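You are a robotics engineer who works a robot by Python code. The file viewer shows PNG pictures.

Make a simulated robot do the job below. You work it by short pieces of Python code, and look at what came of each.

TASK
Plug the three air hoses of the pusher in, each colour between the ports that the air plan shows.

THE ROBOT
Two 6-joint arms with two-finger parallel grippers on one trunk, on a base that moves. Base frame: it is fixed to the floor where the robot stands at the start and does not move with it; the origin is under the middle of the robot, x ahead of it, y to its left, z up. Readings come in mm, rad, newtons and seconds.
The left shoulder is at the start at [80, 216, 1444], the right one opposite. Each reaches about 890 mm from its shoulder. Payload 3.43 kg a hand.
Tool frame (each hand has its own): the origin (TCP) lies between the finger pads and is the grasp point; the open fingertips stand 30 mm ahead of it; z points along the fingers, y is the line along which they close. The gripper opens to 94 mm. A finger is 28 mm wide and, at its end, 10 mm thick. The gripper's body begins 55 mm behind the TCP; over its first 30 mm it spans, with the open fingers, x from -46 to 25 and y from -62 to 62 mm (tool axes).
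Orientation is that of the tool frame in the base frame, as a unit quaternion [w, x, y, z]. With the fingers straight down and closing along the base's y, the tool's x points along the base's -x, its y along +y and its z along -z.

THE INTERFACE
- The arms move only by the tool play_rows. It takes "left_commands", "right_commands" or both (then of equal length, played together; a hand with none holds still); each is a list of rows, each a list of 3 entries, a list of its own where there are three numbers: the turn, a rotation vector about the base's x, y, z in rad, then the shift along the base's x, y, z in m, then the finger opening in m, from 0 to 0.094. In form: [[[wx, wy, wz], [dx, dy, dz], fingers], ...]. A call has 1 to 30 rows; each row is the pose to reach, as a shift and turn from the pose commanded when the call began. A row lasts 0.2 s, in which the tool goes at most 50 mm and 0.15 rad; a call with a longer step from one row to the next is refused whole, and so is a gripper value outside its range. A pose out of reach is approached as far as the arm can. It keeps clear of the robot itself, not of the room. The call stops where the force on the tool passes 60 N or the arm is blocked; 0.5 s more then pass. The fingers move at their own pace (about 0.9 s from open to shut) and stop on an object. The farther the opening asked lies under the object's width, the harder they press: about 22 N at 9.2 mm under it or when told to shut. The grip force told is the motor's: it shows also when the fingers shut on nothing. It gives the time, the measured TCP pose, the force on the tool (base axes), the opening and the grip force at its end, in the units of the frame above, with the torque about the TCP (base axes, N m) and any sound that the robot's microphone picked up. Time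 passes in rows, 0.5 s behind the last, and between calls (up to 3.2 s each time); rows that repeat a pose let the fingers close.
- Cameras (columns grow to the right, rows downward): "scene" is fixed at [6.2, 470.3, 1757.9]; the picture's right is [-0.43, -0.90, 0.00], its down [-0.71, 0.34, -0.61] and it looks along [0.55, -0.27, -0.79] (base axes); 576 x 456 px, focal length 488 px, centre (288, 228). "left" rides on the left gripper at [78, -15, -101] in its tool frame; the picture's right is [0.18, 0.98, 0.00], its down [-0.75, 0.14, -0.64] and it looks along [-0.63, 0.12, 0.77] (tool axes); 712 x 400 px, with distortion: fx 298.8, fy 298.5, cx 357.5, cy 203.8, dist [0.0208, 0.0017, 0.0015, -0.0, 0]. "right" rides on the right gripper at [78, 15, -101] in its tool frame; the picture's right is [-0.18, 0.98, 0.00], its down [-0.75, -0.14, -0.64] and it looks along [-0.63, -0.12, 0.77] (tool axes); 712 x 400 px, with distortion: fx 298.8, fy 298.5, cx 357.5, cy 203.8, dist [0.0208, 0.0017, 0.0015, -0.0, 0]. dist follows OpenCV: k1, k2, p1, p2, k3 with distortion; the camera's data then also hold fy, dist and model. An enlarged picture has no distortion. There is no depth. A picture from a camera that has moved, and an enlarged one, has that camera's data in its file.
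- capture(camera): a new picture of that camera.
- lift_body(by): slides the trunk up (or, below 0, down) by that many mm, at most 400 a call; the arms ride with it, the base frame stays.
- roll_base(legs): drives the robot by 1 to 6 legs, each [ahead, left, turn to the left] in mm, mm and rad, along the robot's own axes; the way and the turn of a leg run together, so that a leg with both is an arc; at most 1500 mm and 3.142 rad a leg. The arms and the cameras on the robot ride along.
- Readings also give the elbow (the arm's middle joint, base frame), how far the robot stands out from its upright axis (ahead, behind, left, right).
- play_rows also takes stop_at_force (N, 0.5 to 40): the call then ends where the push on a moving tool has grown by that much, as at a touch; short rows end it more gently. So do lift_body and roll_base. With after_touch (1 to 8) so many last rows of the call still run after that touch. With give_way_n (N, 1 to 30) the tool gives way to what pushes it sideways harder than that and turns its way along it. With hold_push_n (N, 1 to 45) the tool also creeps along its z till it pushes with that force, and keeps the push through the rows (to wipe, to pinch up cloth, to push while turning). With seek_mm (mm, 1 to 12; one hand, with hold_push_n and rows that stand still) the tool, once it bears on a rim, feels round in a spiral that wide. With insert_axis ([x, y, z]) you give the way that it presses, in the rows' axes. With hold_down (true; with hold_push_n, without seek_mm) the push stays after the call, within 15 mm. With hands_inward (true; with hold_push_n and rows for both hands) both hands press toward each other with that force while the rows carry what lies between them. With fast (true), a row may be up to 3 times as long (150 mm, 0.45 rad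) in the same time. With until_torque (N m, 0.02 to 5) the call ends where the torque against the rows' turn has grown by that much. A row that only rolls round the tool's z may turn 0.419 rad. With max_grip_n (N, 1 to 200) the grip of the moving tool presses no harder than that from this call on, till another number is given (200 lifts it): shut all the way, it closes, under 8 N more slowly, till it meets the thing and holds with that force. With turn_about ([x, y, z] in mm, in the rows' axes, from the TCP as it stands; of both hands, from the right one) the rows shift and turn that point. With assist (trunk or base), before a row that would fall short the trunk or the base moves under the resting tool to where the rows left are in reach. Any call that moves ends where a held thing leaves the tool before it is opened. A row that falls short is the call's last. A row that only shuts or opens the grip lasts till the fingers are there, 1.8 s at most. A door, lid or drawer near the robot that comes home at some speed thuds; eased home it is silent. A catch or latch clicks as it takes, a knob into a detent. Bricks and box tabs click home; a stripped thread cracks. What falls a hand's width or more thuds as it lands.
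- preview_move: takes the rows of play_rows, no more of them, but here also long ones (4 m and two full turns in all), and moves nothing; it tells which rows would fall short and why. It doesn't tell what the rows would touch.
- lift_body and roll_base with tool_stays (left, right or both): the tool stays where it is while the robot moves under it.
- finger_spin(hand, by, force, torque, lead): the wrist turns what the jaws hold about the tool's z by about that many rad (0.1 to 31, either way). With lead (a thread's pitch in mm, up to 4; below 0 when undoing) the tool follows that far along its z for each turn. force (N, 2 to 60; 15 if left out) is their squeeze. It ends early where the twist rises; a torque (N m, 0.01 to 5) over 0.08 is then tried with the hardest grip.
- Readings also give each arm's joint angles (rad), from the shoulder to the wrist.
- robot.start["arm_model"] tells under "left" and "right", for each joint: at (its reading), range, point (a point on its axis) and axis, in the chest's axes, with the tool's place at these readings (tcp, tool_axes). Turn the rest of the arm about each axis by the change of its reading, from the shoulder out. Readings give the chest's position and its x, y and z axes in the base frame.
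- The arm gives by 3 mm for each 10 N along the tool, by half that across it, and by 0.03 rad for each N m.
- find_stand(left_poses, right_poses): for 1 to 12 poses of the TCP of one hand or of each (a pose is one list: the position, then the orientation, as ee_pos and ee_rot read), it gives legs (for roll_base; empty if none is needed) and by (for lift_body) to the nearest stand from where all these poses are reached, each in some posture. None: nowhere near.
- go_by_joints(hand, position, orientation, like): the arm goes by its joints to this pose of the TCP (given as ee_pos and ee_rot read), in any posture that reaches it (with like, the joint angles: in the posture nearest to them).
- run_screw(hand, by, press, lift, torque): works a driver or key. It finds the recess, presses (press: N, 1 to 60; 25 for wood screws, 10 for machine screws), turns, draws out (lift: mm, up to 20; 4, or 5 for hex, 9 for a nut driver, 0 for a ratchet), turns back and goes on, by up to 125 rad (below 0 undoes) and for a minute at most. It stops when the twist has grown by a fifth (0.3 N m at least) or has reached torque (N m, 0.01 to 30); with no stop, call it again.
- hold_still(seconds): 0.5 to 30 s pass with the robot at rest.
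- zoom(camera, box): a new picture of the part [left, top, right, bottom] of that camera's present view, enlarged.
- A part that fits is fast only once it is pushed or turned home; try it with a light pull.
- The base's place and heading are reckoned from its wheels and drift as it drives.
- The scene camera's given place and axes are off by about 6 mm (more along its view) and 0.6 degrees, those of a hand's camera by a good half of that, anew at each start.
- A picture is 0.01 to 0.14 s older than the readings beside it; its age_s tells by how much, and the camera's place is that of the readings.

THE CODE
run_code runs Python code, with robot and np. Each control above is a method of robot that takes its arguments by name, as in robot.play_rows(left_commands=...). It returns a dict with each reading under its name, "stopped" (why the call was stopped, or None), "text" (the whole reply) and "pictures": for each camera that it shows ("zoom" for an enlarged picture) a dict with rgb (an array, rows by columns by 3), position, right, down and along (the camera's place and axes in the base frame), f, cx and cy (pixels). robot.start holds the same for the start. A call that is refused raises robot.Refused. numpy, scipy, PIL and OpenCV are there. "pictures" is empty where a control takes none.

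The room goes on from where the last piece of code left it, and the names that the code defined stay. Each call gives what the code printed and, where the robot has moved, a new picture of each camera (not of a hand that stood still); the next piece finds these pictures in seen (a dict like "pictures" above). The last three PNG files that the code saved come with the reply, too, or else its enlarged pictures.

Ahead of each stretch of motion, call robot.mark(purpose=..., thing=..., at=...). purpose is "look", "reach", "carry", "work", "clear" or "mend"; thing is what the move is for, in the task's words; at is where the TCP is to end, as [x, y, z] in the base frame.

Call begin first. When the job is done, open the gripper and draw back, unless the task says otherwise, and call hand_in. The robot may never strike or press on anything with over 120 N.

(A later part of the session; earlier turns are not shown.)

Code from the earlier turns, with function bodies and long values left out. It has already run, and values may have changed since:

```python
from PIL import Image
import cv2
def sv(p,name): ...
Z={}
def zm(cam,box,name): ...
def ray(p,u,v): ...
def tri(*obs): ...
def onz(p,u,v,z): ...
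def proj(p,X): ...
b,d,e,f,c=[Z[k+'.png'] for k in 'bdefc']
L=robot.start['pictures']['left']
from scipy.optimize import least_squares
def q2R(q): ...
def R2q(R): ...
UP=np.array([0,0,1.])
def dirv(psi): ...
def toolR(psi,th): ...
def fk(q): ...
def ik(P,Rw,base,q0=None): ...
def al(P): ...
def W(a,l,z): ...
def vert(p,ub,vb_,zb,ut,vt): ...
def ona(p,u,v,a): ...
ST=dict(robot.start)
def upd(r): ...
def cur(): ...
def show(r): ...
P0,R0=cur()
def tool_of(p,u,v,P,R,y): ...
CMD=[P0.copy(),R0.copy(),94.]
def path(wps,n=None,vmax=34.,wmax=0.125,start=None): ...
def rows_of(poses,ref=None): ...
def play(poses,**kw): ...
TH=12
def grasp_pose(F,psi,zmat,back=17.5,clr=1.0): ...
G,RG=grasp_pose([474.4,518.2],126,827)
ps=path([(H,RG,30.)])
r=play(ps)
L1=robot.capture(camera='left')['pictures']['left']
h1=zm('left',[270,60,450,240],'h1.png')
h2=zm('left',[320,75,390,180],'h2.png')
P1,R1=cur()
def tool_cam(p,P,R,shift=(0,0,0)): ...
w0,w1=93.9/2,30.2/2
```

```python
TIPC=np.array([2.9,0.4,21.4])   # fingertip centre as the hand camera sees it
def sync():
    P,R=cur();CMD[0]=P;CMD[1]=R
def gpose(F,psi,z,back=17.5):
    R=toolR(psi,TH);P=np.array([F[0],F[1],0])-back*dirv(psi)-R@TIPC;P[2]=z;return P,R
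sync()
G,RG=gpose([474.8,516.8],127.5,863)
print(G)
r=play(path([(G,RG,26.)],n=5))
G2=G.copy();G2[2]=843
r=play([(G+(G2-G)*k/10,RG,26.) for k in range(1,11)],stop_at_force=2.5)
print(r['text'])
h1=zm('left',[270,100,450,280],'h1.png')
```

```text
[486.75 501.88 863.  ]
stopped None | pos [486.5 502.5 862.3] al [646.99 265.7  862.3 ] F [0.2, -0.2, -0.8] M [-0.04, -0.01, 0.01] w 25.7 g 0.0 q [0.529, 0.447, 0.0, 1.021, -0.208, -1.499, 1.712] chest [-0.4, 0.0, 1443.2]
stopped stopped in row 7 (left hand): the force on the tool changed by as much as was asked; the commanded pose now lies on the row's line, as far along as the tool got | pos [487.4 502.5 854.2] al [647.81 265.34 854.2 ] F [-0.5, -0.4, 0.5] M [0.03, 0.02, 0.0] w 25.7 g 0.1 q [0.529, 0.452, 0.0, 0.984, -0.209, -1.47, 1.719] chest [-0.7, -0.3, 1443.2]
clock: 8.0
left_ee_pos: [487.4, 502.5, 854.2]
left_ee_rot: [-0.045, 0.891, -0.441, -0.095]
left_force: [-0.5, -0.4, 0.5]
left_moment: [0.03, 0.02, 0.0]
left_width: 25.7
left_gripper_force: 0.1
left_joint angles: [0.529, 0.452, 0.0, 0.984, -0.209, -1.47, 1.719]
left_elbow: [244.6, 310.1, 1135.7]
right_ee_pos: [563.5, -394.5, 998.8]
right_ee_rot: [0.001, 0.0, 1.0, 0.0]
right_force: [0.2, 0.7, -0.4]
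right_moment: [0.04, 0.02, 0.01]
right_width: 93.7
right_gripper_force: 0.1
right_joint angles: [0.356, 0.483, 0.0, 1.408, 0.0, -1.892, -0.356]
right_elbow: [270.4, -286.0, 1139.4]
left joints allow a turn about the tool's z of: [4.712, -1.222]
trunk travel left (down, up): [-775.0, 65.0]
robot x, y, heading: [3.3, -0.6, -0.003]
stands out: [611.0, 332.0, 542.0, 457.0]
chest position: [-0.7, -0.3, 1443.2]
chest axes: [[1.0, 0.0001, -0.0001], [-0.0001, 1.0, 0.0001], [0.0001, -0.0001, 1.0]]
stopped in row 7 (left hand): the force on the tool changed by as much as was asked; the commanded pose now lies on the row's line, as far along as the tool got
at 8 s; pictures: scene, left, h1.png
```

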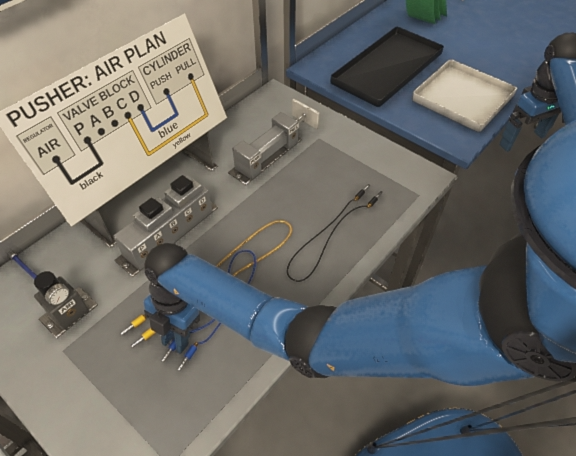

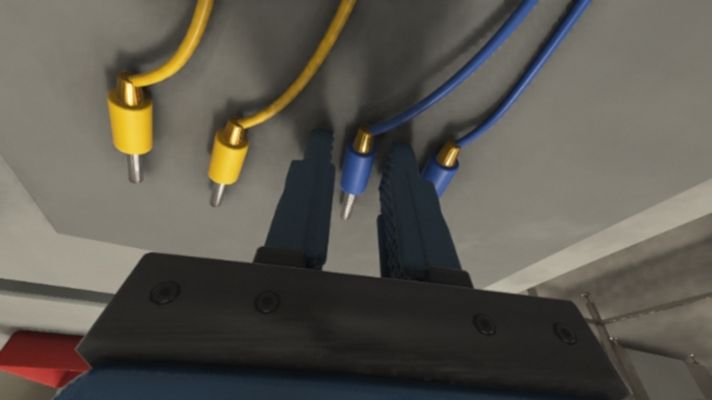

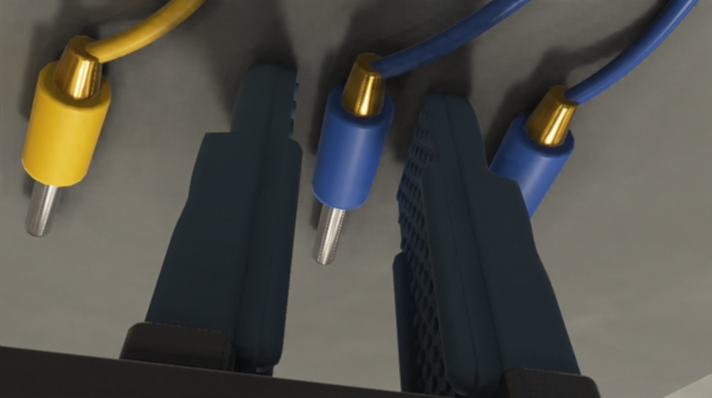

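```python
P2,R2=cur()
h4=zm('left',[320,115,390,230],'h4.png')
print(tool_cam(h4,P2,R2)['position'])
for n,(u,v) in dict(tip=(324,256),front=(341,188),rear=(361,105),cone=(368,62)).items():
    X=onz(h1,u,v,831);print(n,X,R2.T@(X-P2))
print(tri((d,330,312),(h1,361,105)),tri((d,425,272),(h1,341,188)),tri((d,538,219),(h1,324,258)))
vb=zm('scene',[105,165,225,285],'vb.png')
```

```text
[  78.34  -14.55 -101.78]
tip [456.37 540.86 831.  ] [-43.38   1.31  33.  ]
front [473.99 518.16 831.  ] [-15.28   1.08  27.  ]
rear [490.49 497.14 831.  ] [10.85  0.71 21.41]
cone [497.89 488.77 831.  ] [21.74 -0.09 19.07]
(array([490.7 , 497.28, 831.28]), [0.3, 0.3]) (array([474.82, 518.15, 832.  ]), [0.7, 0.7]) (array([456.28, 541.81, 831.63]), [0.7, 0.7])
at 8 s; pictures: h4.png, vb.png
```

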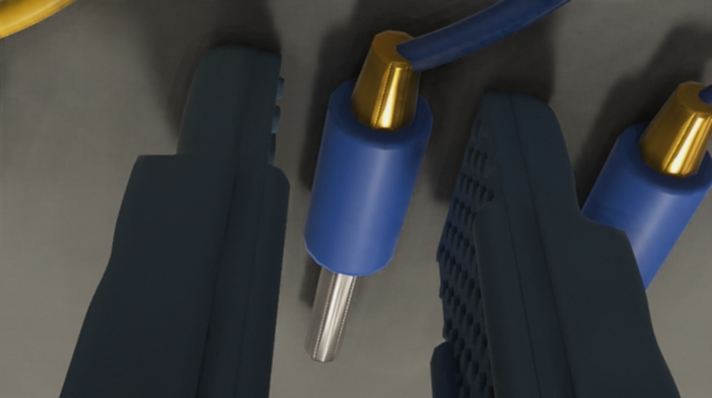

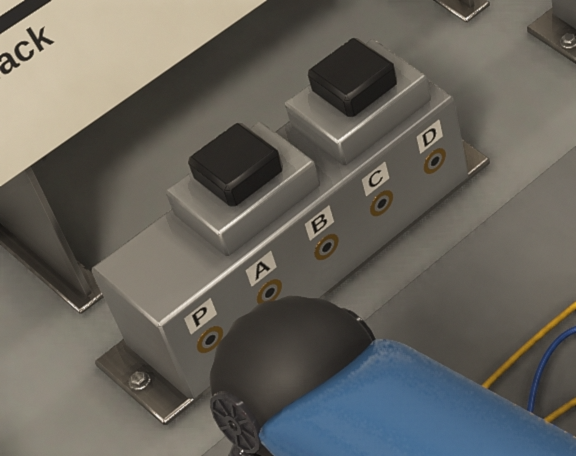

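```python
from scipy.spatial import ConvexHull
from scipy import ndimage as ndi
def projN(p,X):
    d=np.array(X,float)-p['position'];z=d@p['along']
    return np.c_[p['cx']+p['f']*(d@p['right'])/z,p['cy']+p['f']*(d@p['down'])/z]
def score(rgb,col):
    x=rgb.astype(float);s=x.sum(2)+15
    if col=='blue': return (x[...,2]-x[...,0])/s
    if col=='yellow': return (x[...,0]-x[...,2])/s
def contour(p,seed,col,thr,k=21):
    x=p['rgb'].astype(float)
    s=(x[...,2]-x[...,0]) if col=='blue' else (x[...,0]-x[...,2])
    s=cv2.resize(ndi.gaussian_filter(s,0.7),None,fx=3,fy=3,interpolation=cv2.INTER_CUBIC)
    m=(s>thr).astype(np.uint8);lab,n=ndi.label(m);m=(lab==lab[int(seed[1]*3),int(seed[0]*3)]).astype(np.uint8)
    c=max(cv2.findContours(m,cv2.RETR_EXTERNAL,cv2.CHAIN_APPROX_NONE)[0],key=len)[:,0,:]
    return (c[::4]+0.5)/3-0.5
def cyl_pts(F,dv,r,Lb):
    a=np.cross(dv,UP);a/=np.linalg.norm(a);b_=np.cross(dv,a);t=np.linspace(0,2*np.pi,48,endpoint=False)
    ring=r*(np.cos(t)[:,None]*a+np.sin(t)[:,None]*b_);return np.r_[F+ring,F-Lb*dv+ring]
def hull_d(p,X,pts):
    h=ConvexHull(projN(p,X));return (pts@h.equations[:,:2].T+h.equations[:,2]).max(1)
def dir3(psi,pit): return np.cos(np.radians(pit))*dirv(psi)+np.sin(np.radians(pit))*UP
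C={'d':contour(d,(375,292),'blue',14),'h2':contour(h2,(355,190),'blue',12),'h4':contour(h4,(365,200),'blue',12)}
V={'d':(d,R0),'h2':(h2,R1),'h4':(h4,R2)}
for k,(p,R) in V.items():
    def f(x): return hull_d(p,cyl_pts(x[:3],dir3(x[3],0),7.,x[4]),C[k])
    s=least_squares(f,[474.5,517.8,831,127.5,26],loss='cauchy',f_scale=0.7)
    print(k,s.x,'depth',(s.x[:3]-p['position'])@p['along'],np.median(abs(s.fun)))
def camoff(p,R,t):
    c=dict(p);c['position']=p['position']+R@t;return c
def f(x):
    return np.r_[np.concatenate([hull_d(camoff(p,R,x[7:10]),cyl_pts(x[:3],dir3(x[3],x[4]),x[5],x[6]),C[k])*0.3 for k,(p,R) in V.items()]),x[7:10]/10]
s=least_squares(f,[474.5,517.8,831,127.5,0,7,26,0,0,0],loss='cauchy',f_scale=0.3);print(s.x)
x=s.x;ims=[]
for k,(p,R) in V.items():
    im=p['rgb'].copy()
    for q in C[k]: cv2.circle(im,tuple(np.round(q).astype(int)),0,(0,255,0),-1)
    for q in projN(camoff(p,R,x[7:10]),cyl_pts(x[:3],dir3(x[3],x[4]),x[5],x[6])): cv2.circle(im,tuple(np.round(q).astype(int)),1,(255,0,0),-1)
    Image.fromarray(im).save('o_%s.png'%k)
print('front in tool',R2.T@(x[:3]-P2))
```

```text
d [473.34 517.76 835.41 127.6   25.97] depth 278.13343653002505 0.13191669181003363
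h2 [476.2  514.89 832.92 127.86  25.45] depth 194.34450825621832 0.24706873427317078
h4 [476.89 515.39 834.15 127.97  25.36] depth 154.53516530658564 0.2614244263801879
[457.19 525.81 652.75 127.92  -0.05   6.75  24.48  14.71   9.27 186.38]
front in tool [  6.09   9.15 204.74]
at 8 s; pictures: o_d.png, o_h2.png, o_h4.png
```

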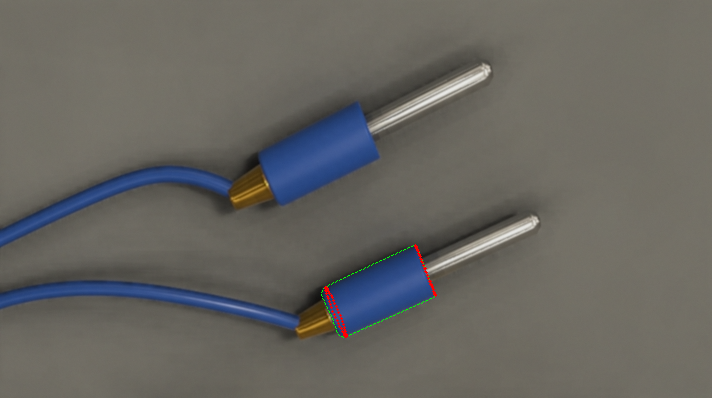

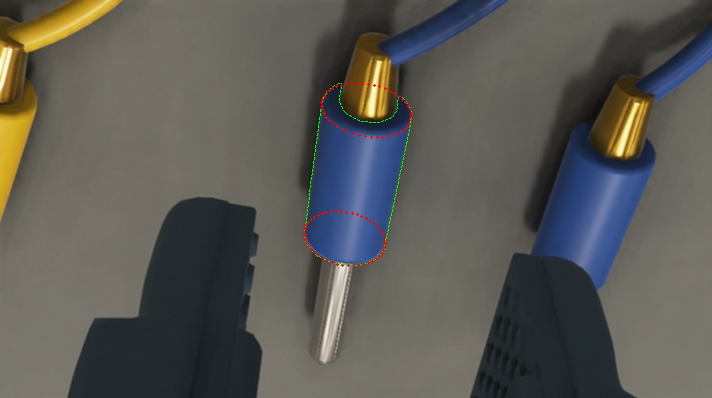

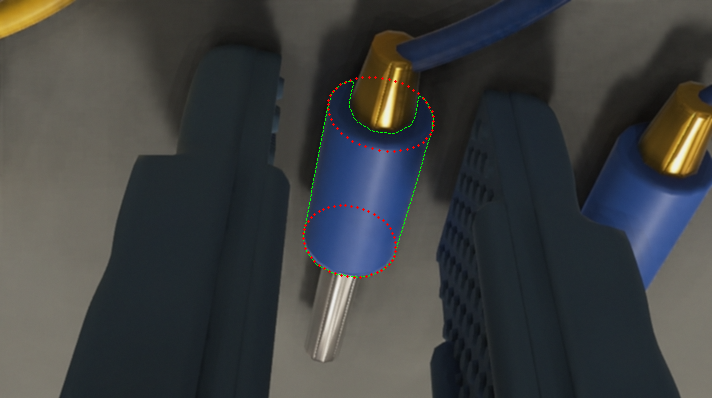

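```python
sync()
P,R=cur()
G=P-3.0*dirv(127.5)+0.6*UP
r=play([(G,R,24.),(G,R,19.),(G,R,0.),(G,R,0.)])
g0=zm('left',[320,115,390,230],'g0.png');Pg0,Rg0=cur()
print(r['left_width'])
if 9<r['left_width']<16:
    robot.mark(purpose='carry',thing='blue hose, first plug, to the PUSH port',at=[float(x) for x in W(790,-184,892)])
    r=play(path([(G+75*UP,R,0.)],n=5))
    g1=zm('left',[320,115,390,230],'g1.png');Pg1,Rg1=cur()
```

```text
stopped None | pos [488.9 499.8 854.8] al [648.1  262.27 854.8 ] F [-0.5, 0.1, 0.3] M [0.0, 0.04, 0.0] w 12.8 g 21.2 q [0.522, 0.456, 0.0, 0.983, -0.209, -1.471, 1.726] chest [-0.5, -0.1, 1443.2]
12.8
stopped None | pos [487.9 500.5 931.1] al [647.47 263.31 931.1 ] F [-0.3, -0.5, -0.9] M [0.02, -0.02, 0.03] w 12.8 g 22.0 q [0.524, 0.421, 0.0, 1.279, -0.211, -1.728, 1.669] chest [-0.4, -0.1, 1443.2]
at 11 s; pictures: scene, left, g0.png, g1.png
```

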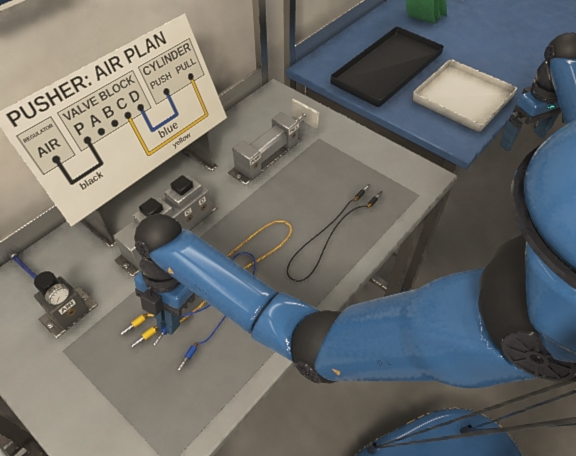

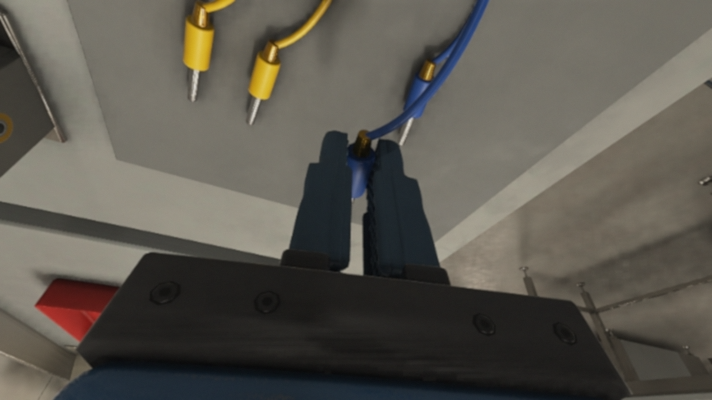

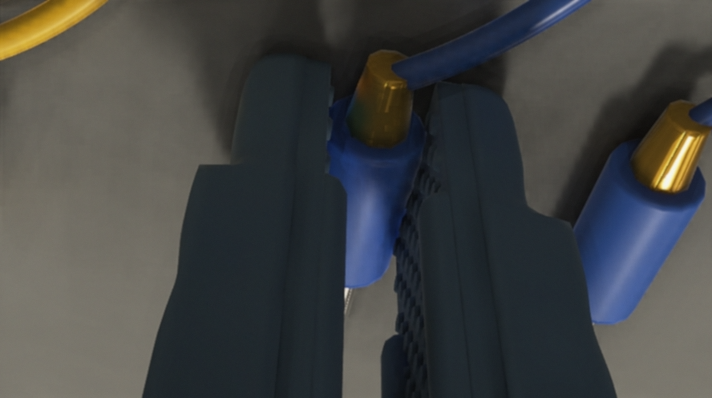

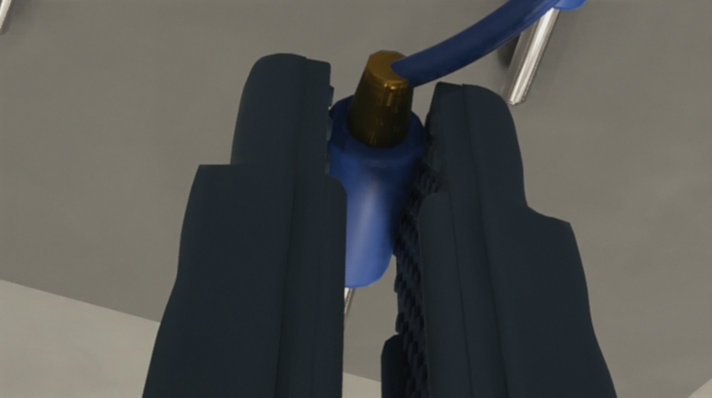

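```python
r=upd(robot.roll_base(legs=[[140,-33,-0.26]]));show(r);print(r['robot x, y, heading'],r['right_ee_pos'],al(np.array(r['right_ee_pos'])))
sync()
```

```text
stopped None | pos [729.5 312.4 930.4] al [793.56  -5.78 930.4 ] F [0.6, -0.1, 0.0] M [-0.01, -0.03, -0.01] w 12.8 g 21.8 q [0.524, 0.417, 0.0, 1.285, -0.209, -1.724, 1.669] chest [133.3, -50.9, 1443.7]
[131.8, -49.9, -0.25] [578.7, -573.7, 998.6] [ 300.62 -757.4   998.6 ]
at 13 s; pictures: scene, right, left
```

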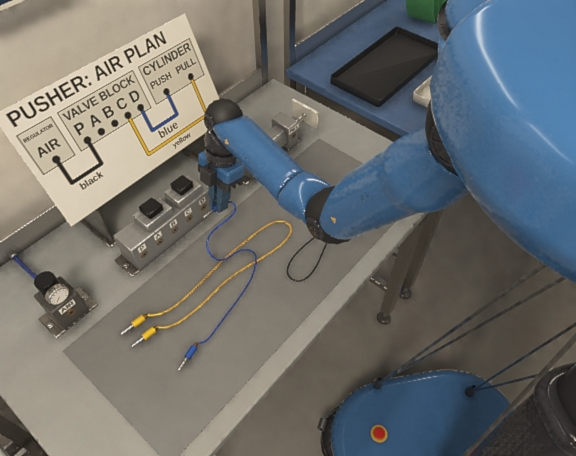

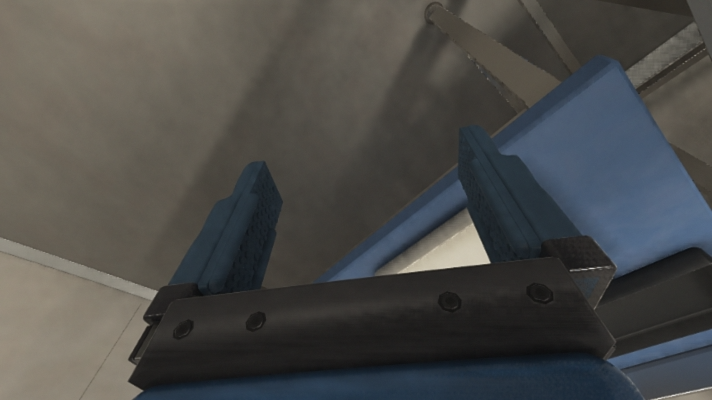

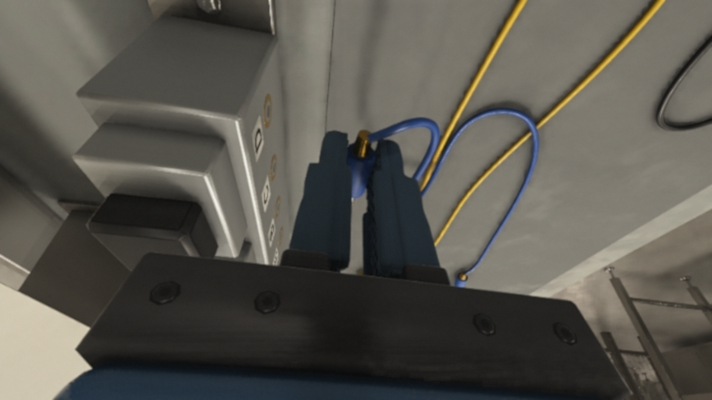

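```python
Ls=seen['left'];Ps,Rs=cur()
side=zm('left',[200,20,340,260],'side.png')
side2=zm('left',[235,85,305,190],'side2.png')
r=upd(robot.lift_body(by=-85,tool_stays='left'));show(r);print(r['right_ee_pos'],r['left_elbow'])
sync()
```

```text
stopped None | pos [728.3 312.8 930.9] al [792.62  -4.94 930.9 ] F [-0.1, -0.3, -0.5] M [-0.04, -0.02, -0.03] w 12.8 g 22.4 q [0.525, 0.452, 0.0, 1.499, -0.223, -1.969, 1.613] chest [132.8, -49.8, 1357.4]
[577.4, -574.1, 914.7] [445.7, 191.9, 1048.9]
at 15 s; pictures: scene, right, side.png, side2.png
```

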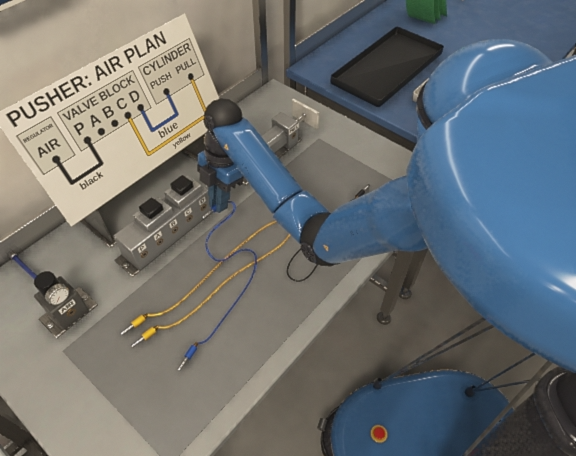

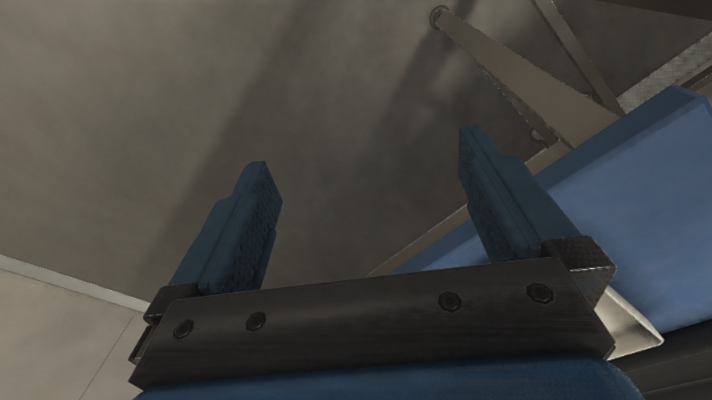

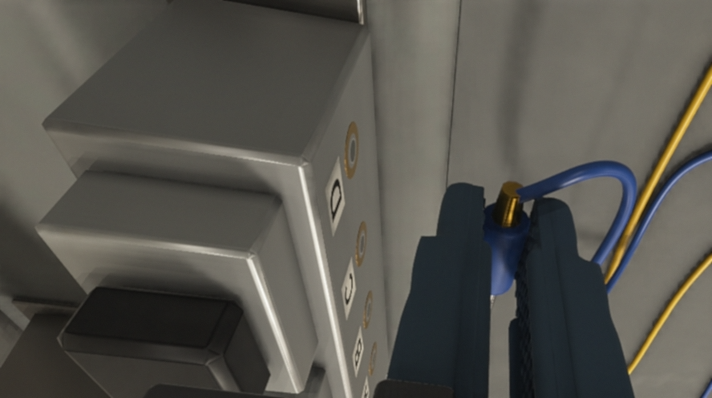

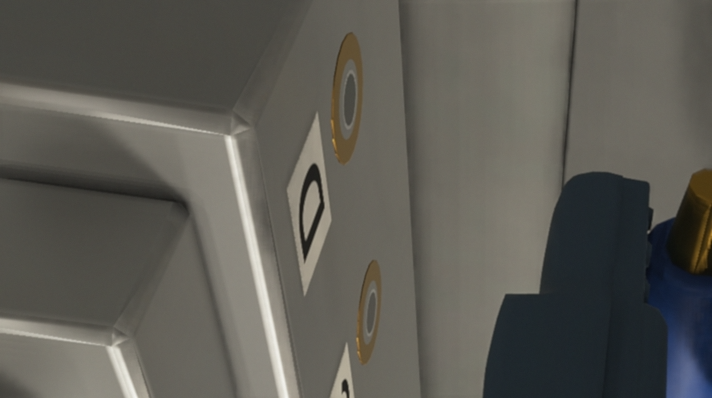

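```python
pts=[onz(side,u,v,868) for u,v in[(352,150),(362,244),(368,310),(373,358)]]
for p_ in pts: print(al(p_))
print('port line',np.degrees(np.arctan2(*(pts[3]-pts[0])[[1,0]]))-90)
m=[onz(side,461,0,827),onz(side,448,185,827)];print([al(x) for x in m],np.degrees(np.arctan2(*(m[1]-m[0])[[1,0]]))-90)
t=[onz(side,303,165,904),onz(side,350,395,904)];print([al(x) for x in t],np.degrees(np.arctan2(*(t[1]-t[0])[[1,0]]))-90)
print(al(onz(side,365,27,831)))
t=[onz(side,45,124,904),onz(side,303,162,904)];print([al(x) for x in t],np.degrees(np.arctan2(*(t[0]-t[1])[[1,0]])))
for n,(u,v) in dict(D=(434,160),C=(381,203),B=(326,246),A=(269,292),P=(210,339)).items(): print(n,al(ona(vb,u,v,842)))
# plug in hand, in camera-nominal tool frame
def fit_inhand(p,P,R,col,seed,thr):
    pts=contour(p,seed,col,thr);return pts
ct=tool_cam(g1,Pg1,Rg1);print(ct['position'])
dT=np.array([-np.cos(np.radians(TH)),0,np.sin(np.radians(TH))])
F0=R2.T@(np.array([476.89,515.39,834.15])-P2);print(F0, Rg0.T@(np.array([476.89,515.39,834.15])-Pg0))
```

```text
[846.44   4.77 868.  ]
[845.21  50.44 868.  ]
[844.48  95.99 868.  ]
[843.42 140.28 868.  ]
port line 24.87377404540132
[array([816.45, -33.  , 827.  ]), array([814.03,  46.13, 827.  ])] 25.350328805399272
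[array([850.18, -14.84, 904.  ]), array([846.42, 115.81, 904.  ])] 25.24801482673996
[848.51 -19.83 831.  ]
[array([913.5, -14.8, 904. ]), array([850.05, -15.83, 904.  ])] 24.528228128502203
D [842.   -13.53 865.08]
C [842.    31.47 864.11]
B [842.    76.25 864.44]
A [842.   121.25 863.64]
P [842.   166.03 863.31]
[  79.25  -15.12 -102.18]
[-12.06   0.46  23.08] [-14.93   0.01  24.31]
at 15 s; pictures: none, as the robot has not moved
```

```python
PI_=24.8
RI=toolR(PI_,TH)
ps=path([(W(778,-105,915),RI,0.)])
print(robot.preview_move(left_commands=rows_of(ps))['text'])
r=play(ps);sync()
def zoom_at(X,half,name,cam='left'):
    p=robot.capture(camera=cam)['pictures'][cam];u,v=proj(p,X)
    h,w=p['rgb'].shape[:2];hw=half*w/h
    u=min(max(u,hw),w-hw);v=min(max(v,half),h-half)
    z=zm(cam,[int(u-hw),int(v-half),int(u+hw),int(v+half)],name);z['P'],z['R']=cur();return z
pa=zoom_at(W(851,-180,868),40,'pa.png')
```

```text
every row is in reach
stopped None | pos [756.6 215.9 914.3] al [ 779.76 -105.06  914.3 ] F [0.1, 0.0, -1.1] M [-0.02, -0.01, -0.01] w 12.8 g 22.4 q [0.379, 0.326, 0.0, 1.642, -0.068, -1.77, 0.29] chest [132.8, -50.0, 1357.3]
at 19 s; pictures: scene, left, pa.png
```

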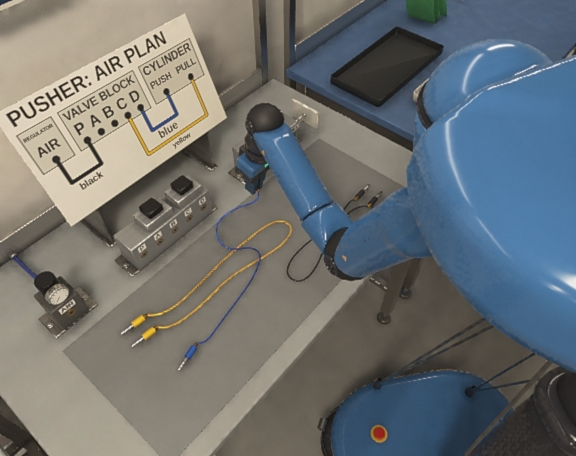

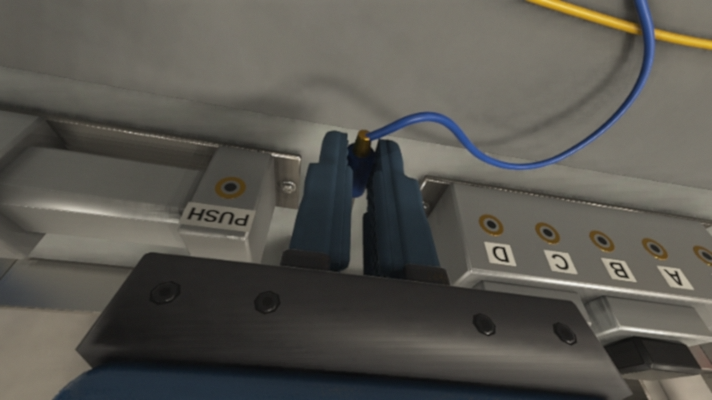

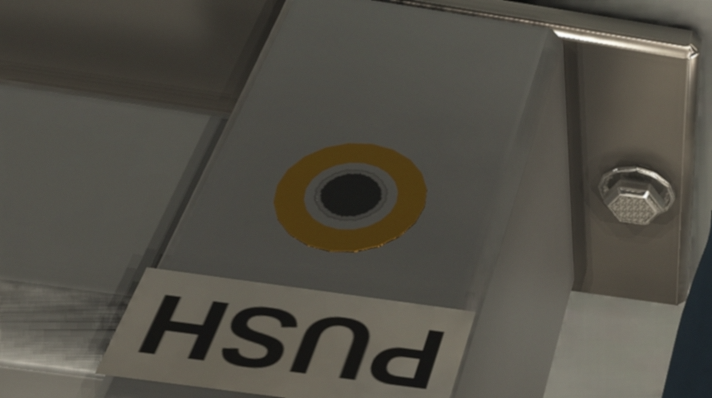

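```python
pb=zm('left',[465,195,615,280],'pb.png');pb['P'],pb['R']=cur()
pc=zm('left',[465,198,565,254],'pc.png');pc['P'],pc['R']=cur()
def ring_contour(p,seed):
    x=p['rgb'].astype(float);s=ndi.gaussian_filter(x[...,0]-x[...,2],0.7)
    S3=cv2.resize(s,None,fx=3,fy=3,interpolation=cv2.INTER_CUBIC)
    u,v=int(seed[0]),int(seed[1]);win=s[max(v-70,0):v+70,max(u-70,0):u+70]
    bg=np.percentile(win,30);thr=(bg+np.median(win[win>bg+25]))/2
    m=ndi.binary_fill_holes(S3>thr).astype(np.uint8);lab,n=ndi.label(m);m=(lab==lab[v*3,u*3]).astype(np.uint8)
    c=max(cv2.findContours(m,cv2.RETR_EXTERNAL,cv2.CHAIN_APPROX_NONE)[0],key=len)[:,0,:]
    return (c[::4]+0.5)/3-0.5
def ring_res(p,X,psi,rad,pts):
    n_=dirv(psi);D_=((pts[:,0]-p['cx'])/p['f'])[:,None]*p['right']+((pts[:,1]-p['cy'])/p['f'])[:,None]*p['down']+p['along']
    t=((X-p['position'])@n_)/(D_@n_);Q=p['position']+t[:,None]*D_
    return np.linalg.norm(Q-X,axis=1)-rad
def ring_fit(p,X0,rad,psi=None,seed=None):
    seed=projN(p,[X0])[0] if seed is None else seed
    pts=ring_contour(p,seed)
    if psi is None: s=least_squares(lambda x:ring_res(p,x[:3],x[3],rad,pts),np.r_[X0,PI_],loss='soft_l1',f_scale=0.1)
    else: s=least_squares(lambda x:ring_res(p,x,psi,rad,pts),X0,loss='soft_l1',f_scale=0.1)
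    return s.x,np.std(s.fun)
LL=seen['left'];T={}
for n,(u,v),(u2,v2) in [('D',(490.3,224.5),(352,150)),('C',(546.5,233),(362,244)),('B',(601,240.5),(368,310)),('A',(655,248.5),(373,358))]:
    X,e_=tri((LL,u,v),(side,u2,v2));T[n]=X;print(n,al(X),e_)
for n,p in [('D',pc),('C',pc),('D',pb),('C',pb),('B',pb)]:
    x,sd=ring_fit(p,T[n],9.);print(n,al(x[:3]),x[3],sd)
x,sd=ring_fit(pa,W(851,-180,868),9.);print('PUSH',al(x[:3]),x[3],sd)
```

```text
D [846.61   6.06 867.19] [0.6, 0.6]
C [845.23  51.24 867.87] [0.5, 0.5]
B [844.7   97.8  867.14] [0.4, 0.4]
A [843.68 143.88 866.91] [0.9, 0.9]
D [835.74  -1.57 876.3 ] 24.339551303059945 0.060146535714670456
C [834.68  40.89 876.46] 24.424671877596825 0.06642184421898933
D [835.54  -1.75 876.5 ] 24.075391619272157 0.07116324310200925
C [834.42  40.61 876.7 ] 24.153512514503674 0.08404292987535383
B [833.27  82.79 876.94] 24.183404984718234 0.09335366919472311
PUSH [ 840.56 -177.4   875.29] 24.640332830091673 0.05544269196177278
at 19 s; pictures: pb.png, pc.png
```

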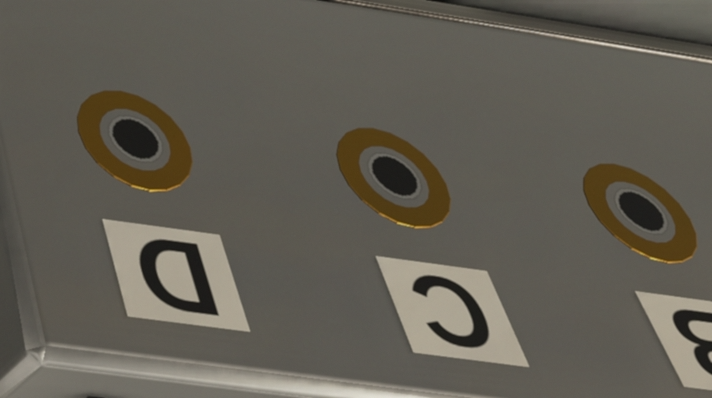

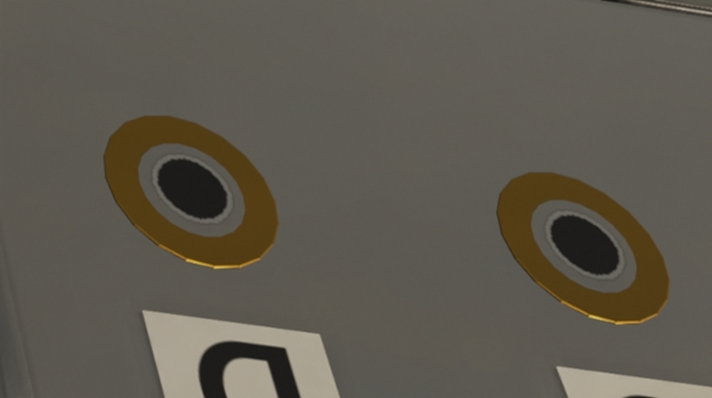

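```python
RAD=9.57
x,sd=ring_fit(pa,W(851,-180,868),RAD,PI_);PUSH=x;print(al(PUSH),sd)
for n,p in [('D',pc),('C',pc)]:
    x,sd=ring_fit(p,T[n],RAD,PI_);T[n+'r']=x;print(n,al(x))
FT=np.array([-14.9,0.3,24.3]);ni=dirv(PI_);li=dirv(PI_+90)
def tcp_for(port,gap): return port-gap*ni-RI@FT
def rel(port):
    P,R=cur();F=P+R@FT;dv=R@dT;tip=F+29.5*dv
    g=lambda v:np.array([v@ni,v@li,v[2]])
    print(' sleeve front',g(F-port),'tip',g(tip-port),'force',g(np.array(ST['left_force'])),'moment',g(np.array(ST['left_moment'])))
    return g(F-port)
tgt=tcp_for(PUSH,37)
r=play(path([(tgt,RI,0.)],n=7));rel(PUSH)
q1=zm('left',[310,115,400,255],'q1.png');q1['P'],q1['R']=cur()
im=q1['rgb'].copy()
t=np.linspace(0,2*np.pi,40)
for rr in (RAD,3.75):
    for q in projN(q1,PUSH+rr*(np.cos(t)[:,None]*li+np.sin(t)[:,None]*UP)): cv2.circle(im,tuple(np.round(q).astype(int)),1,(255,0,0),-1)
P,R=cur()
for q in projN(q1,np.r_[cyl_pts(P+R@FT,R@dT,7,25.5),cyl_pts(P+R@(FT+29*dT),R@dT,2.8,1)]): cv2.circle(im,tuple(np.round(q).astype(int)),0,(0,255,0),-1)
Image.fromarray(im).save('q1o.png')
```

```text
[ 850.34 -180.76  867.59] 0.05959681333738166
D [845.83   6.61 868.17]
C [844.75  51.98 868.29]
stopped None | pos [800.1 150.5 887.7] al [ 793.43 -182.41  887.7 ] F [0.2, -0.6, -0.8] M [0.02, 0.0, 0.02] w 12.8 g 22.0 q [0.239, 0.417, 0.0, 1.419, -0.089, -1.642, 0.428] chest [132.9, -49.9, 1357.3]
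 sleeve front [-37.24  -0.33  -0.5 ] tip [-7.74 -0.5  -0.41] force [-0.07 -0.63 -0.8 ] moment [ 0.02 -0.01  0.02]
at 20 s; pictures: scene, left, q1.png, q1o.png
```

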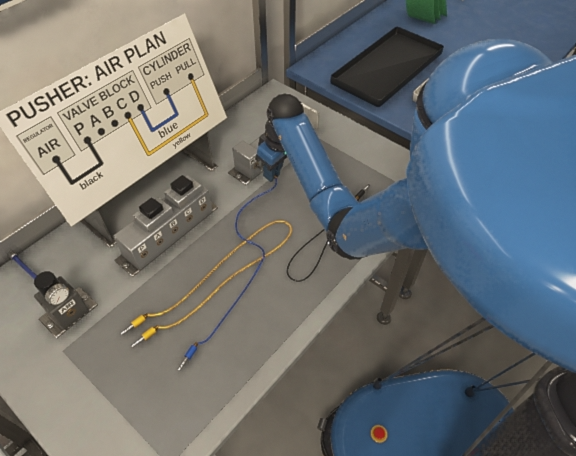

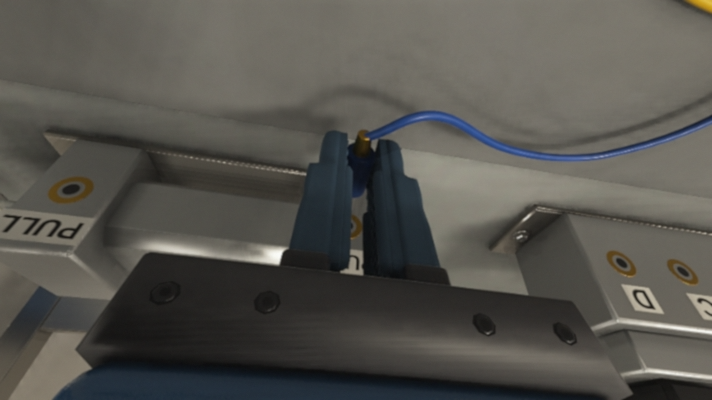

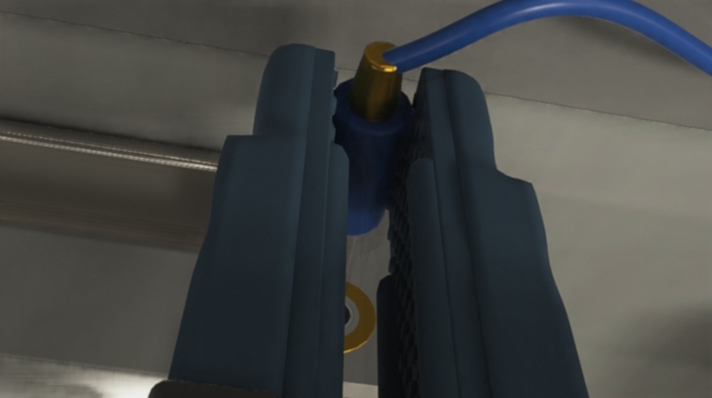

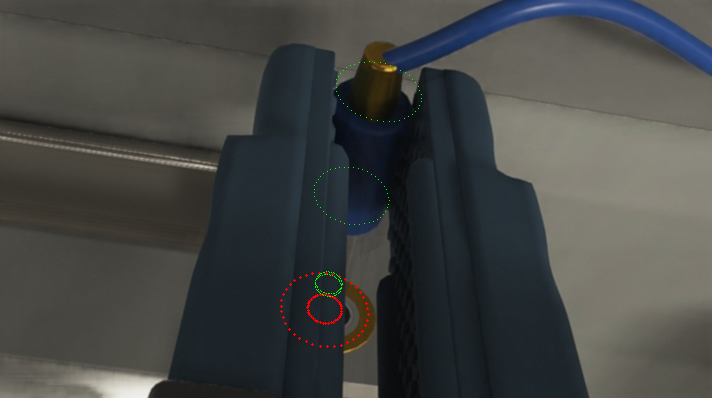

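```python
for n,p,P,R in [('h4',h4,P2,R2),('g0',g0,Pg0,Rg0),('g1',g1,Pg1,Rg1),('pa',pa,pa['P'],pa['R']),('q1',q1,q1['P'],q1['R'])]:
    c_=tool_cam(p,P,R);print(n,c_['position'],np.round(c_['along']*1000),np.round(c_['right']*1000))
print('h4 cam height over plug',h4['position'][2]-834.15,'g0 cam z - h4 cam z',g0['position'][2]-h4['position'][2],Pg0[2]-P2[2])
q2=zm('left',[325,120,385,245],'q2.png');q2['P'],q2['R']=cur()
im=np.clip((q2['rgb']/255.)**0.6*255,0,255).astype(np.uint8)
Image.fromarray(im[:,220:500]).resize((840,1194),Image.BICUBIC).save('q2b.png')
```

```text
h4 [  78.34  -14.55 -101.78] [-631.  121.  766.] [186. 983.  -2.]
g0 [  79.33  -14.81 -101.08] [-629.  119.  768.] [185. 983.  -1.]
g1 [  79.25  -15.12 -102.18] [-630.  119.  767.] [184. 983.  -2.]
pa [  75.97  -16.45 -101.43] [-630.  119.  768.] [185. 983.  -1.]
q1 [  76.02  -14.94 -102.39] [-630.  121.  767.] [185. 983.  -2.]
h4 cam height over plug 103.14999999999998 g0 cam z - h4 cam z -0.2999999999999545 0.599999999999909
at 20 s; pictures: q2.png, q2b.png
```

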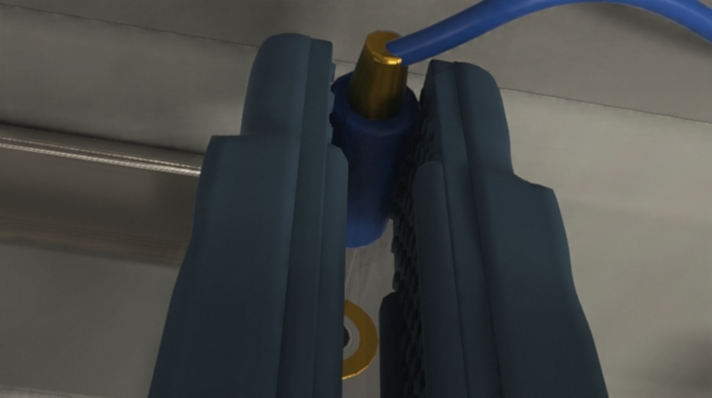

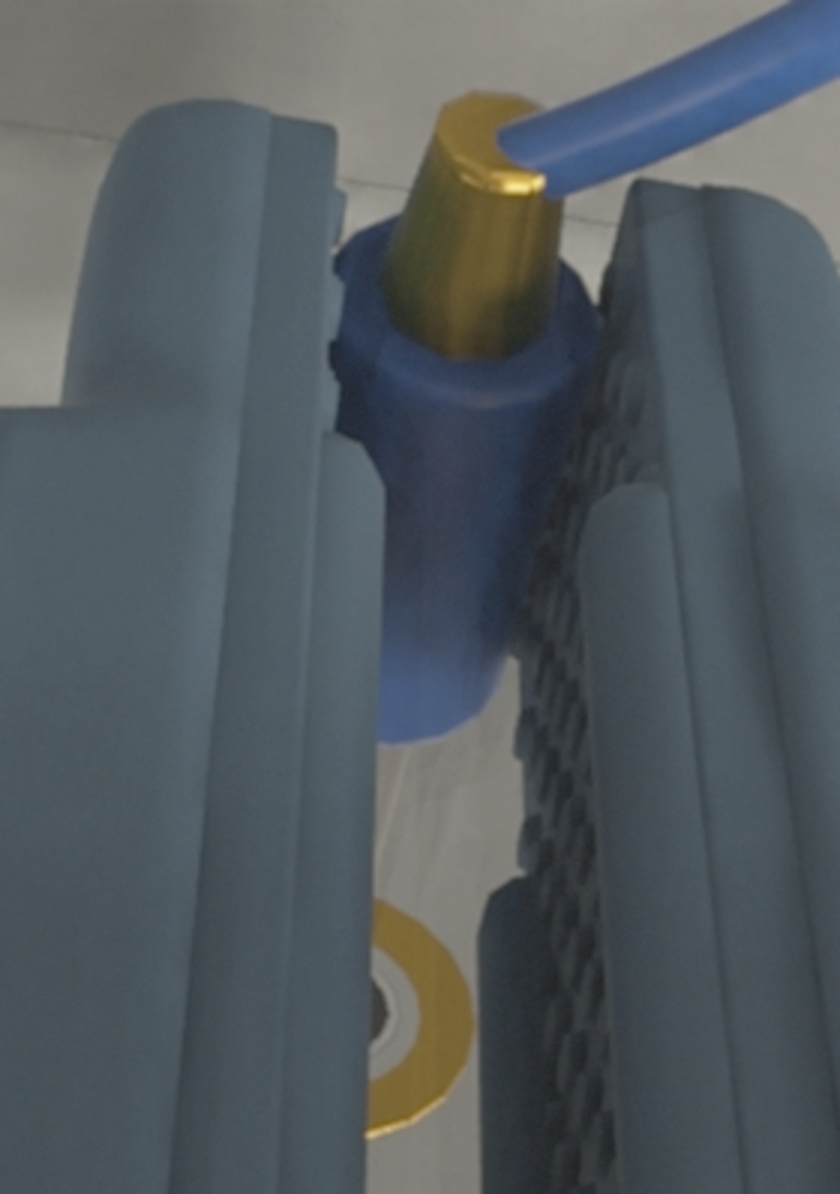

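```python
CT=np.array([78.,-15.,-101.5])
CA=np.mean([np.c_[R.T@p['right'],R.T@p['down'],R.T@p['along']] for p,R in [(h4,R2),(g0,Rg0),(g1,Rg1),(pa,pa['R']),(q1,q1['R']),(h2,R1),(d,R0),(side,Rs)]],0)
U_,_,Vt=np.linalg.svd(CA);CA=U_@Vt
def fix(p,P):
    c=dict(p);R=np.c_[p['right'],p['down'],p['along']]@CA.T;c['P']=np.array(P);c['R']=R;c['position']=P+R@CT;return c
def incam(p):
    c=dict(p);c['position']=CT;c['right'],c['down'],c['along']=CA.T;return c
for k,p,P in [('d',d,P0),('h2',h2,P1),('h4',h4,P2)]:
    pf=fix(p,P)
    s=least_squares(lambda x:hull_d(pf,cyl_pts(x[:3],dir3(x[3],0),7.,x[4]),C[k]),[476,516,834,127.5,25.5],loss='cauchy',f_scale=0.7);print(k,s.x,s.x[2]-P[2])
hz=s.x[2]-Pg0[2];print('plug axis below TCP at grasp',hz)
upT=RI.T@UP;yT=np.array([0,1.,0])
pp=np.array([(382,743),(400,743),(440,735),(470,717),(492,692),(505,660),(335,262),(360,235),(395,215),(562,258),(585,285),(599,320)])/3+[220-1/3,-1/3]
s=least_squares(lambda x:hull_d(incam(q2),cyl_pts(x[0]*dT+x[1]*yT+x[2]*upT,dT,7.,25.4),pp),[20,0,hz]);print('free',s.x,s.fun)
s=least_squares(lambda x:hull_d(incam(q2),cyl_pts(x[0]*dT+x[1]*yT+hz*upT,dT,7.,25.4),pp),[20,0]);print(s.x,s.fun)
FT=s.x[0]*dT+s.x[1]*yT+hz*upT;print(FT)
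PUSH,sd=ring_fit(fix(pa,pa['P']),PUSH,RAD,PI_,seed=(351,195));print(al(PUSH))
for n,sd_ in [('D',(192,189)),('C',(585,245))]:
    T[n+'r'],sd=ring_fit(fix(pc,pc['P']),T[n],RAD,PI_,seed=sd_);print(n,al(T[n+'r']))
for n,(u,v),(u2,v2) in [('D',(192,189),(349,98)),('C',(585,245),(370,312))]:
    X,e_=tri((fix(pc,pc['P']),u,v),(fix(side2,Ps),u2,v2));print(n,al(X),e_)
rp=np.array([(378,897),(420,918),(455,958),(473,1010),(467,1060),(440,1100),(405,1125),(370,1139)])/3+[220-1/3,-1/3]
qf=fix(q2,q2['P'])
s=least_squares(lambda x:ring_res(qf,PUSH+x[0]*li+x[1]*UP,PI_,RAD,rp),[0,0]);print('ring offset now',s.x,s.fun)
rel(PUSH)
```

```text
d [473.86 516.81 834.55 127.6   25.97] -164.95094969629827
h2 [477.14 515.57 832.9  127.86  25.45] -70.89818393693258
h4 [477.23 516.04 833.8  127.97  25.36] -20.402987849987426
plug axis below TCP at grasp -21.002987849987335
free [ 22.04  -0.18 -22.84] [ 0.44  0.29  0.01 -0.58 -0.2   0.42 -1.   -0.5   1.32  0.36 -0.19 -0.7 ]
[20.32 -0.55] [-1.48 -1.54 -1.43 -1.53 -0.53  0.34 -2.67 -2.01 -0.02 -0.32 -0.67 -1.02]
[-15.51  -0.55  24.77]
[ 848.39 -179.41  867.31]
D [843.92   8.02 867.85]
C [842.79  53.34 868.01]
D [846.48   9.17 865.17] [1.1, 1.1]
C [845.62  55.92 864.99] [0.9, 0.9]
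ring offset now [0.21 0.19] [ 0.12  0.23  0.   -0.13 -0.12 -0.09  0.07  0.34]
 sleeve front [-34.63  -2.58  -0.54] tip [-5.13 -2.75 -0.45] force [-0.07 -0.63 -0.8 ] moment [ 0.02 -0.01  0.02]
at 20 s; pictures: none, as the robot has not moved
```

```python
sync()
PUSH=PUSH+0.2*li+0.2*UP
robot.mark(purpose='work',thing='blue plug into the PUSH port',at=[float(x) for x in tcp_for(PUSH,0)])
ps=[(tcp_for(PUSH,g),RI,0.) for g in (34,33,31,29,27,24,21,17,13,9,6,3,0,-2)]
r=play(ps,stop_at_force=5);rel(PUSH);print(r['text'])
q2=zm('left',[325,120,385,245],'q2.png')
```

```text
stopped stopped in row 10 (left hand): the force on the tool changed by as much as was asked; the commanded pose now lies on the row's line, as far along as the tool got | pos [814.3 159.8 890.6] al [ 810.17 -179.57  890.6 ] F [2.8, 0.4, 1.5] M [0.06, -0.16, -0.02] w 12.8 g 21.9 q [0.253, 0.459, 0.0, 1.356, -0.094, -1.62, 0.422] chest [133.0, -49.8, 1357.3]
 sleeve front [-17.79   0.08   2.19] tip [11.71  0.25  2.34] force [ 2.71 -0.81  1.5 ] moment [-0.01 -0.17 -0.02]
clock: 22.8
left_ee_pos: [814.3, 159.8, 890.6]
left_ee_rot: [0.104, -0.216, 0.97, 0.025]
left_force: [2.8, 0.4, 1.5]
left_moment: [0.06, -0.16, -0.02]
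left_width: 12.8
left_gripper_force: 21.9
left_joint angles: [0.253, 0.459, 0.0, 1.356, -0.094, -1.62, 0.422]
left_elbow: [455.9, 137.9, 1051.3]
right_ee_pos: [578.8, -572.4, 913.7]
right_ee_rot: [0.001, 0.126, 0.992, -0.001]
right_force: [-0.1, -0.1, 0.3]
right_moment: [0.0, 0.01, -0.04]
right_width: 93.7
right_gripper_force: 0.1
right_joint angles: [0.356, 0.482, 0.0, 1.408, 0.0, -1.892, -0.356]
right_elbow: [321.9, -394.8, 1054.0]
left joints allow a turn about the tool's z of: [3.316, -2.443]
trunk travel left (down, up): [-690.0, 150.0]
robot x, y, heading: [131.9, -49.8, -0.25]
stands out: [649.0, 387.0, 417.0, 457.0]
chest position: [133.0, -49.8, 1357.3]
chest axes: [[0.9684, -0.2493, -0.0002], [0.2493, 0.9684, 0.0], [0.0002, 0.0, 1.0]]
stopped in row 10 (left hand): the force on the tool changed by as much as was asked; the commanded pose now lies on the row's line, as far along as the tool got
at 23 s; pictures: scene, left, q2.png
```

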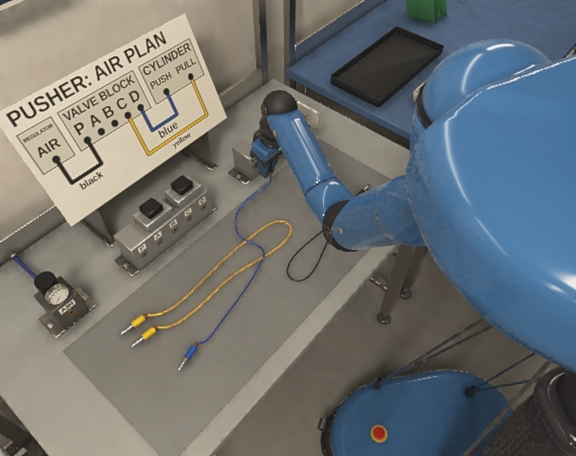

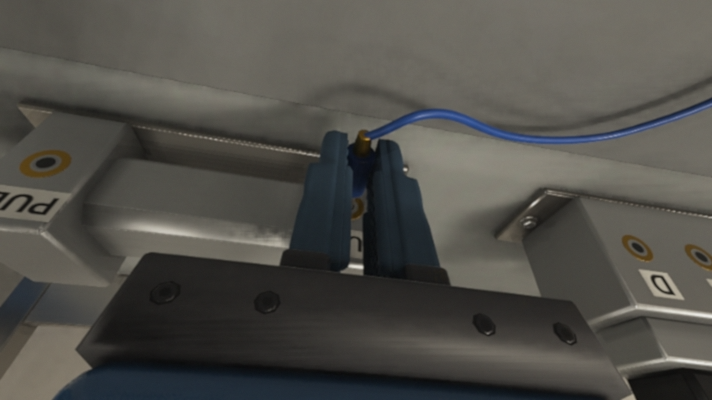

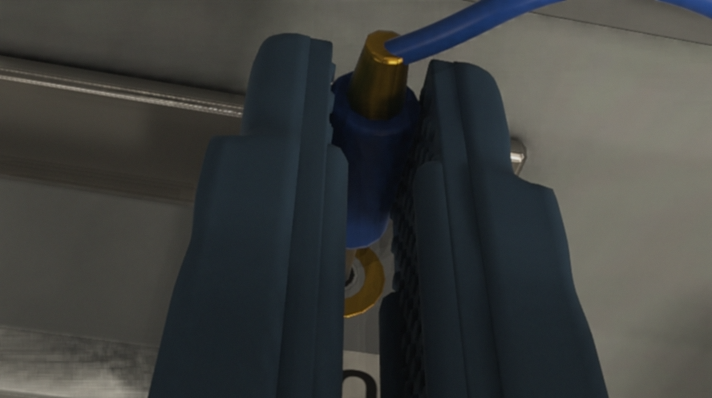

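```python
sync();P,R=cur()
ps=[(P+g*ni,R,0.) for g in np.arange(2,23,2)]
r=play(ps,stop_at_force=20);rel(PUSH);print(r['text'][-400:])
q2=zm('left',[325,120,385,245],'q2.png')
```

```text
stopped None | pos [828.8 166.2 890.4] al [ 826.02 -179.51  890.4 ] F [-9.0, -3.1, 3.3] M [0.0, 0.04, 0.0] w 12.8 g 22.0 q [0.269, 0.517, 0.0, 1.262, -0.087, -1.599, 0.41] chest [130.3, -50.8, 1358.3]
 sleeve front [-2.27 -0.12  1.67] tip [27.22  0.05  1.35] force [-9.47  0.96  3.3 ] moment [0.02 0.04 0.  ]
, 1.407, 0.0, -1.89, -0.358]
right_elbow: [321.9, -396.8, 1054.2]
left joints allow a turn about the tool's z of: [3.316, -2.443]
trunk travel left (down, up): [-690.0, 150.0]
robot x, y, heading: [131.7, -49.8, -0.25]
stands out: [661.0, 387.0, 428.0, 458.0]
chest position: [130.3, -50.8, 1358.3]
chest axes: [[0.9684, -0.2494, 0.0012], [0.2494, 0.9684, 0.001], [-0.0014, -0.0007, 1.0]]
heard: snap
at 25 s; pictures: scene, left, q2.png
```

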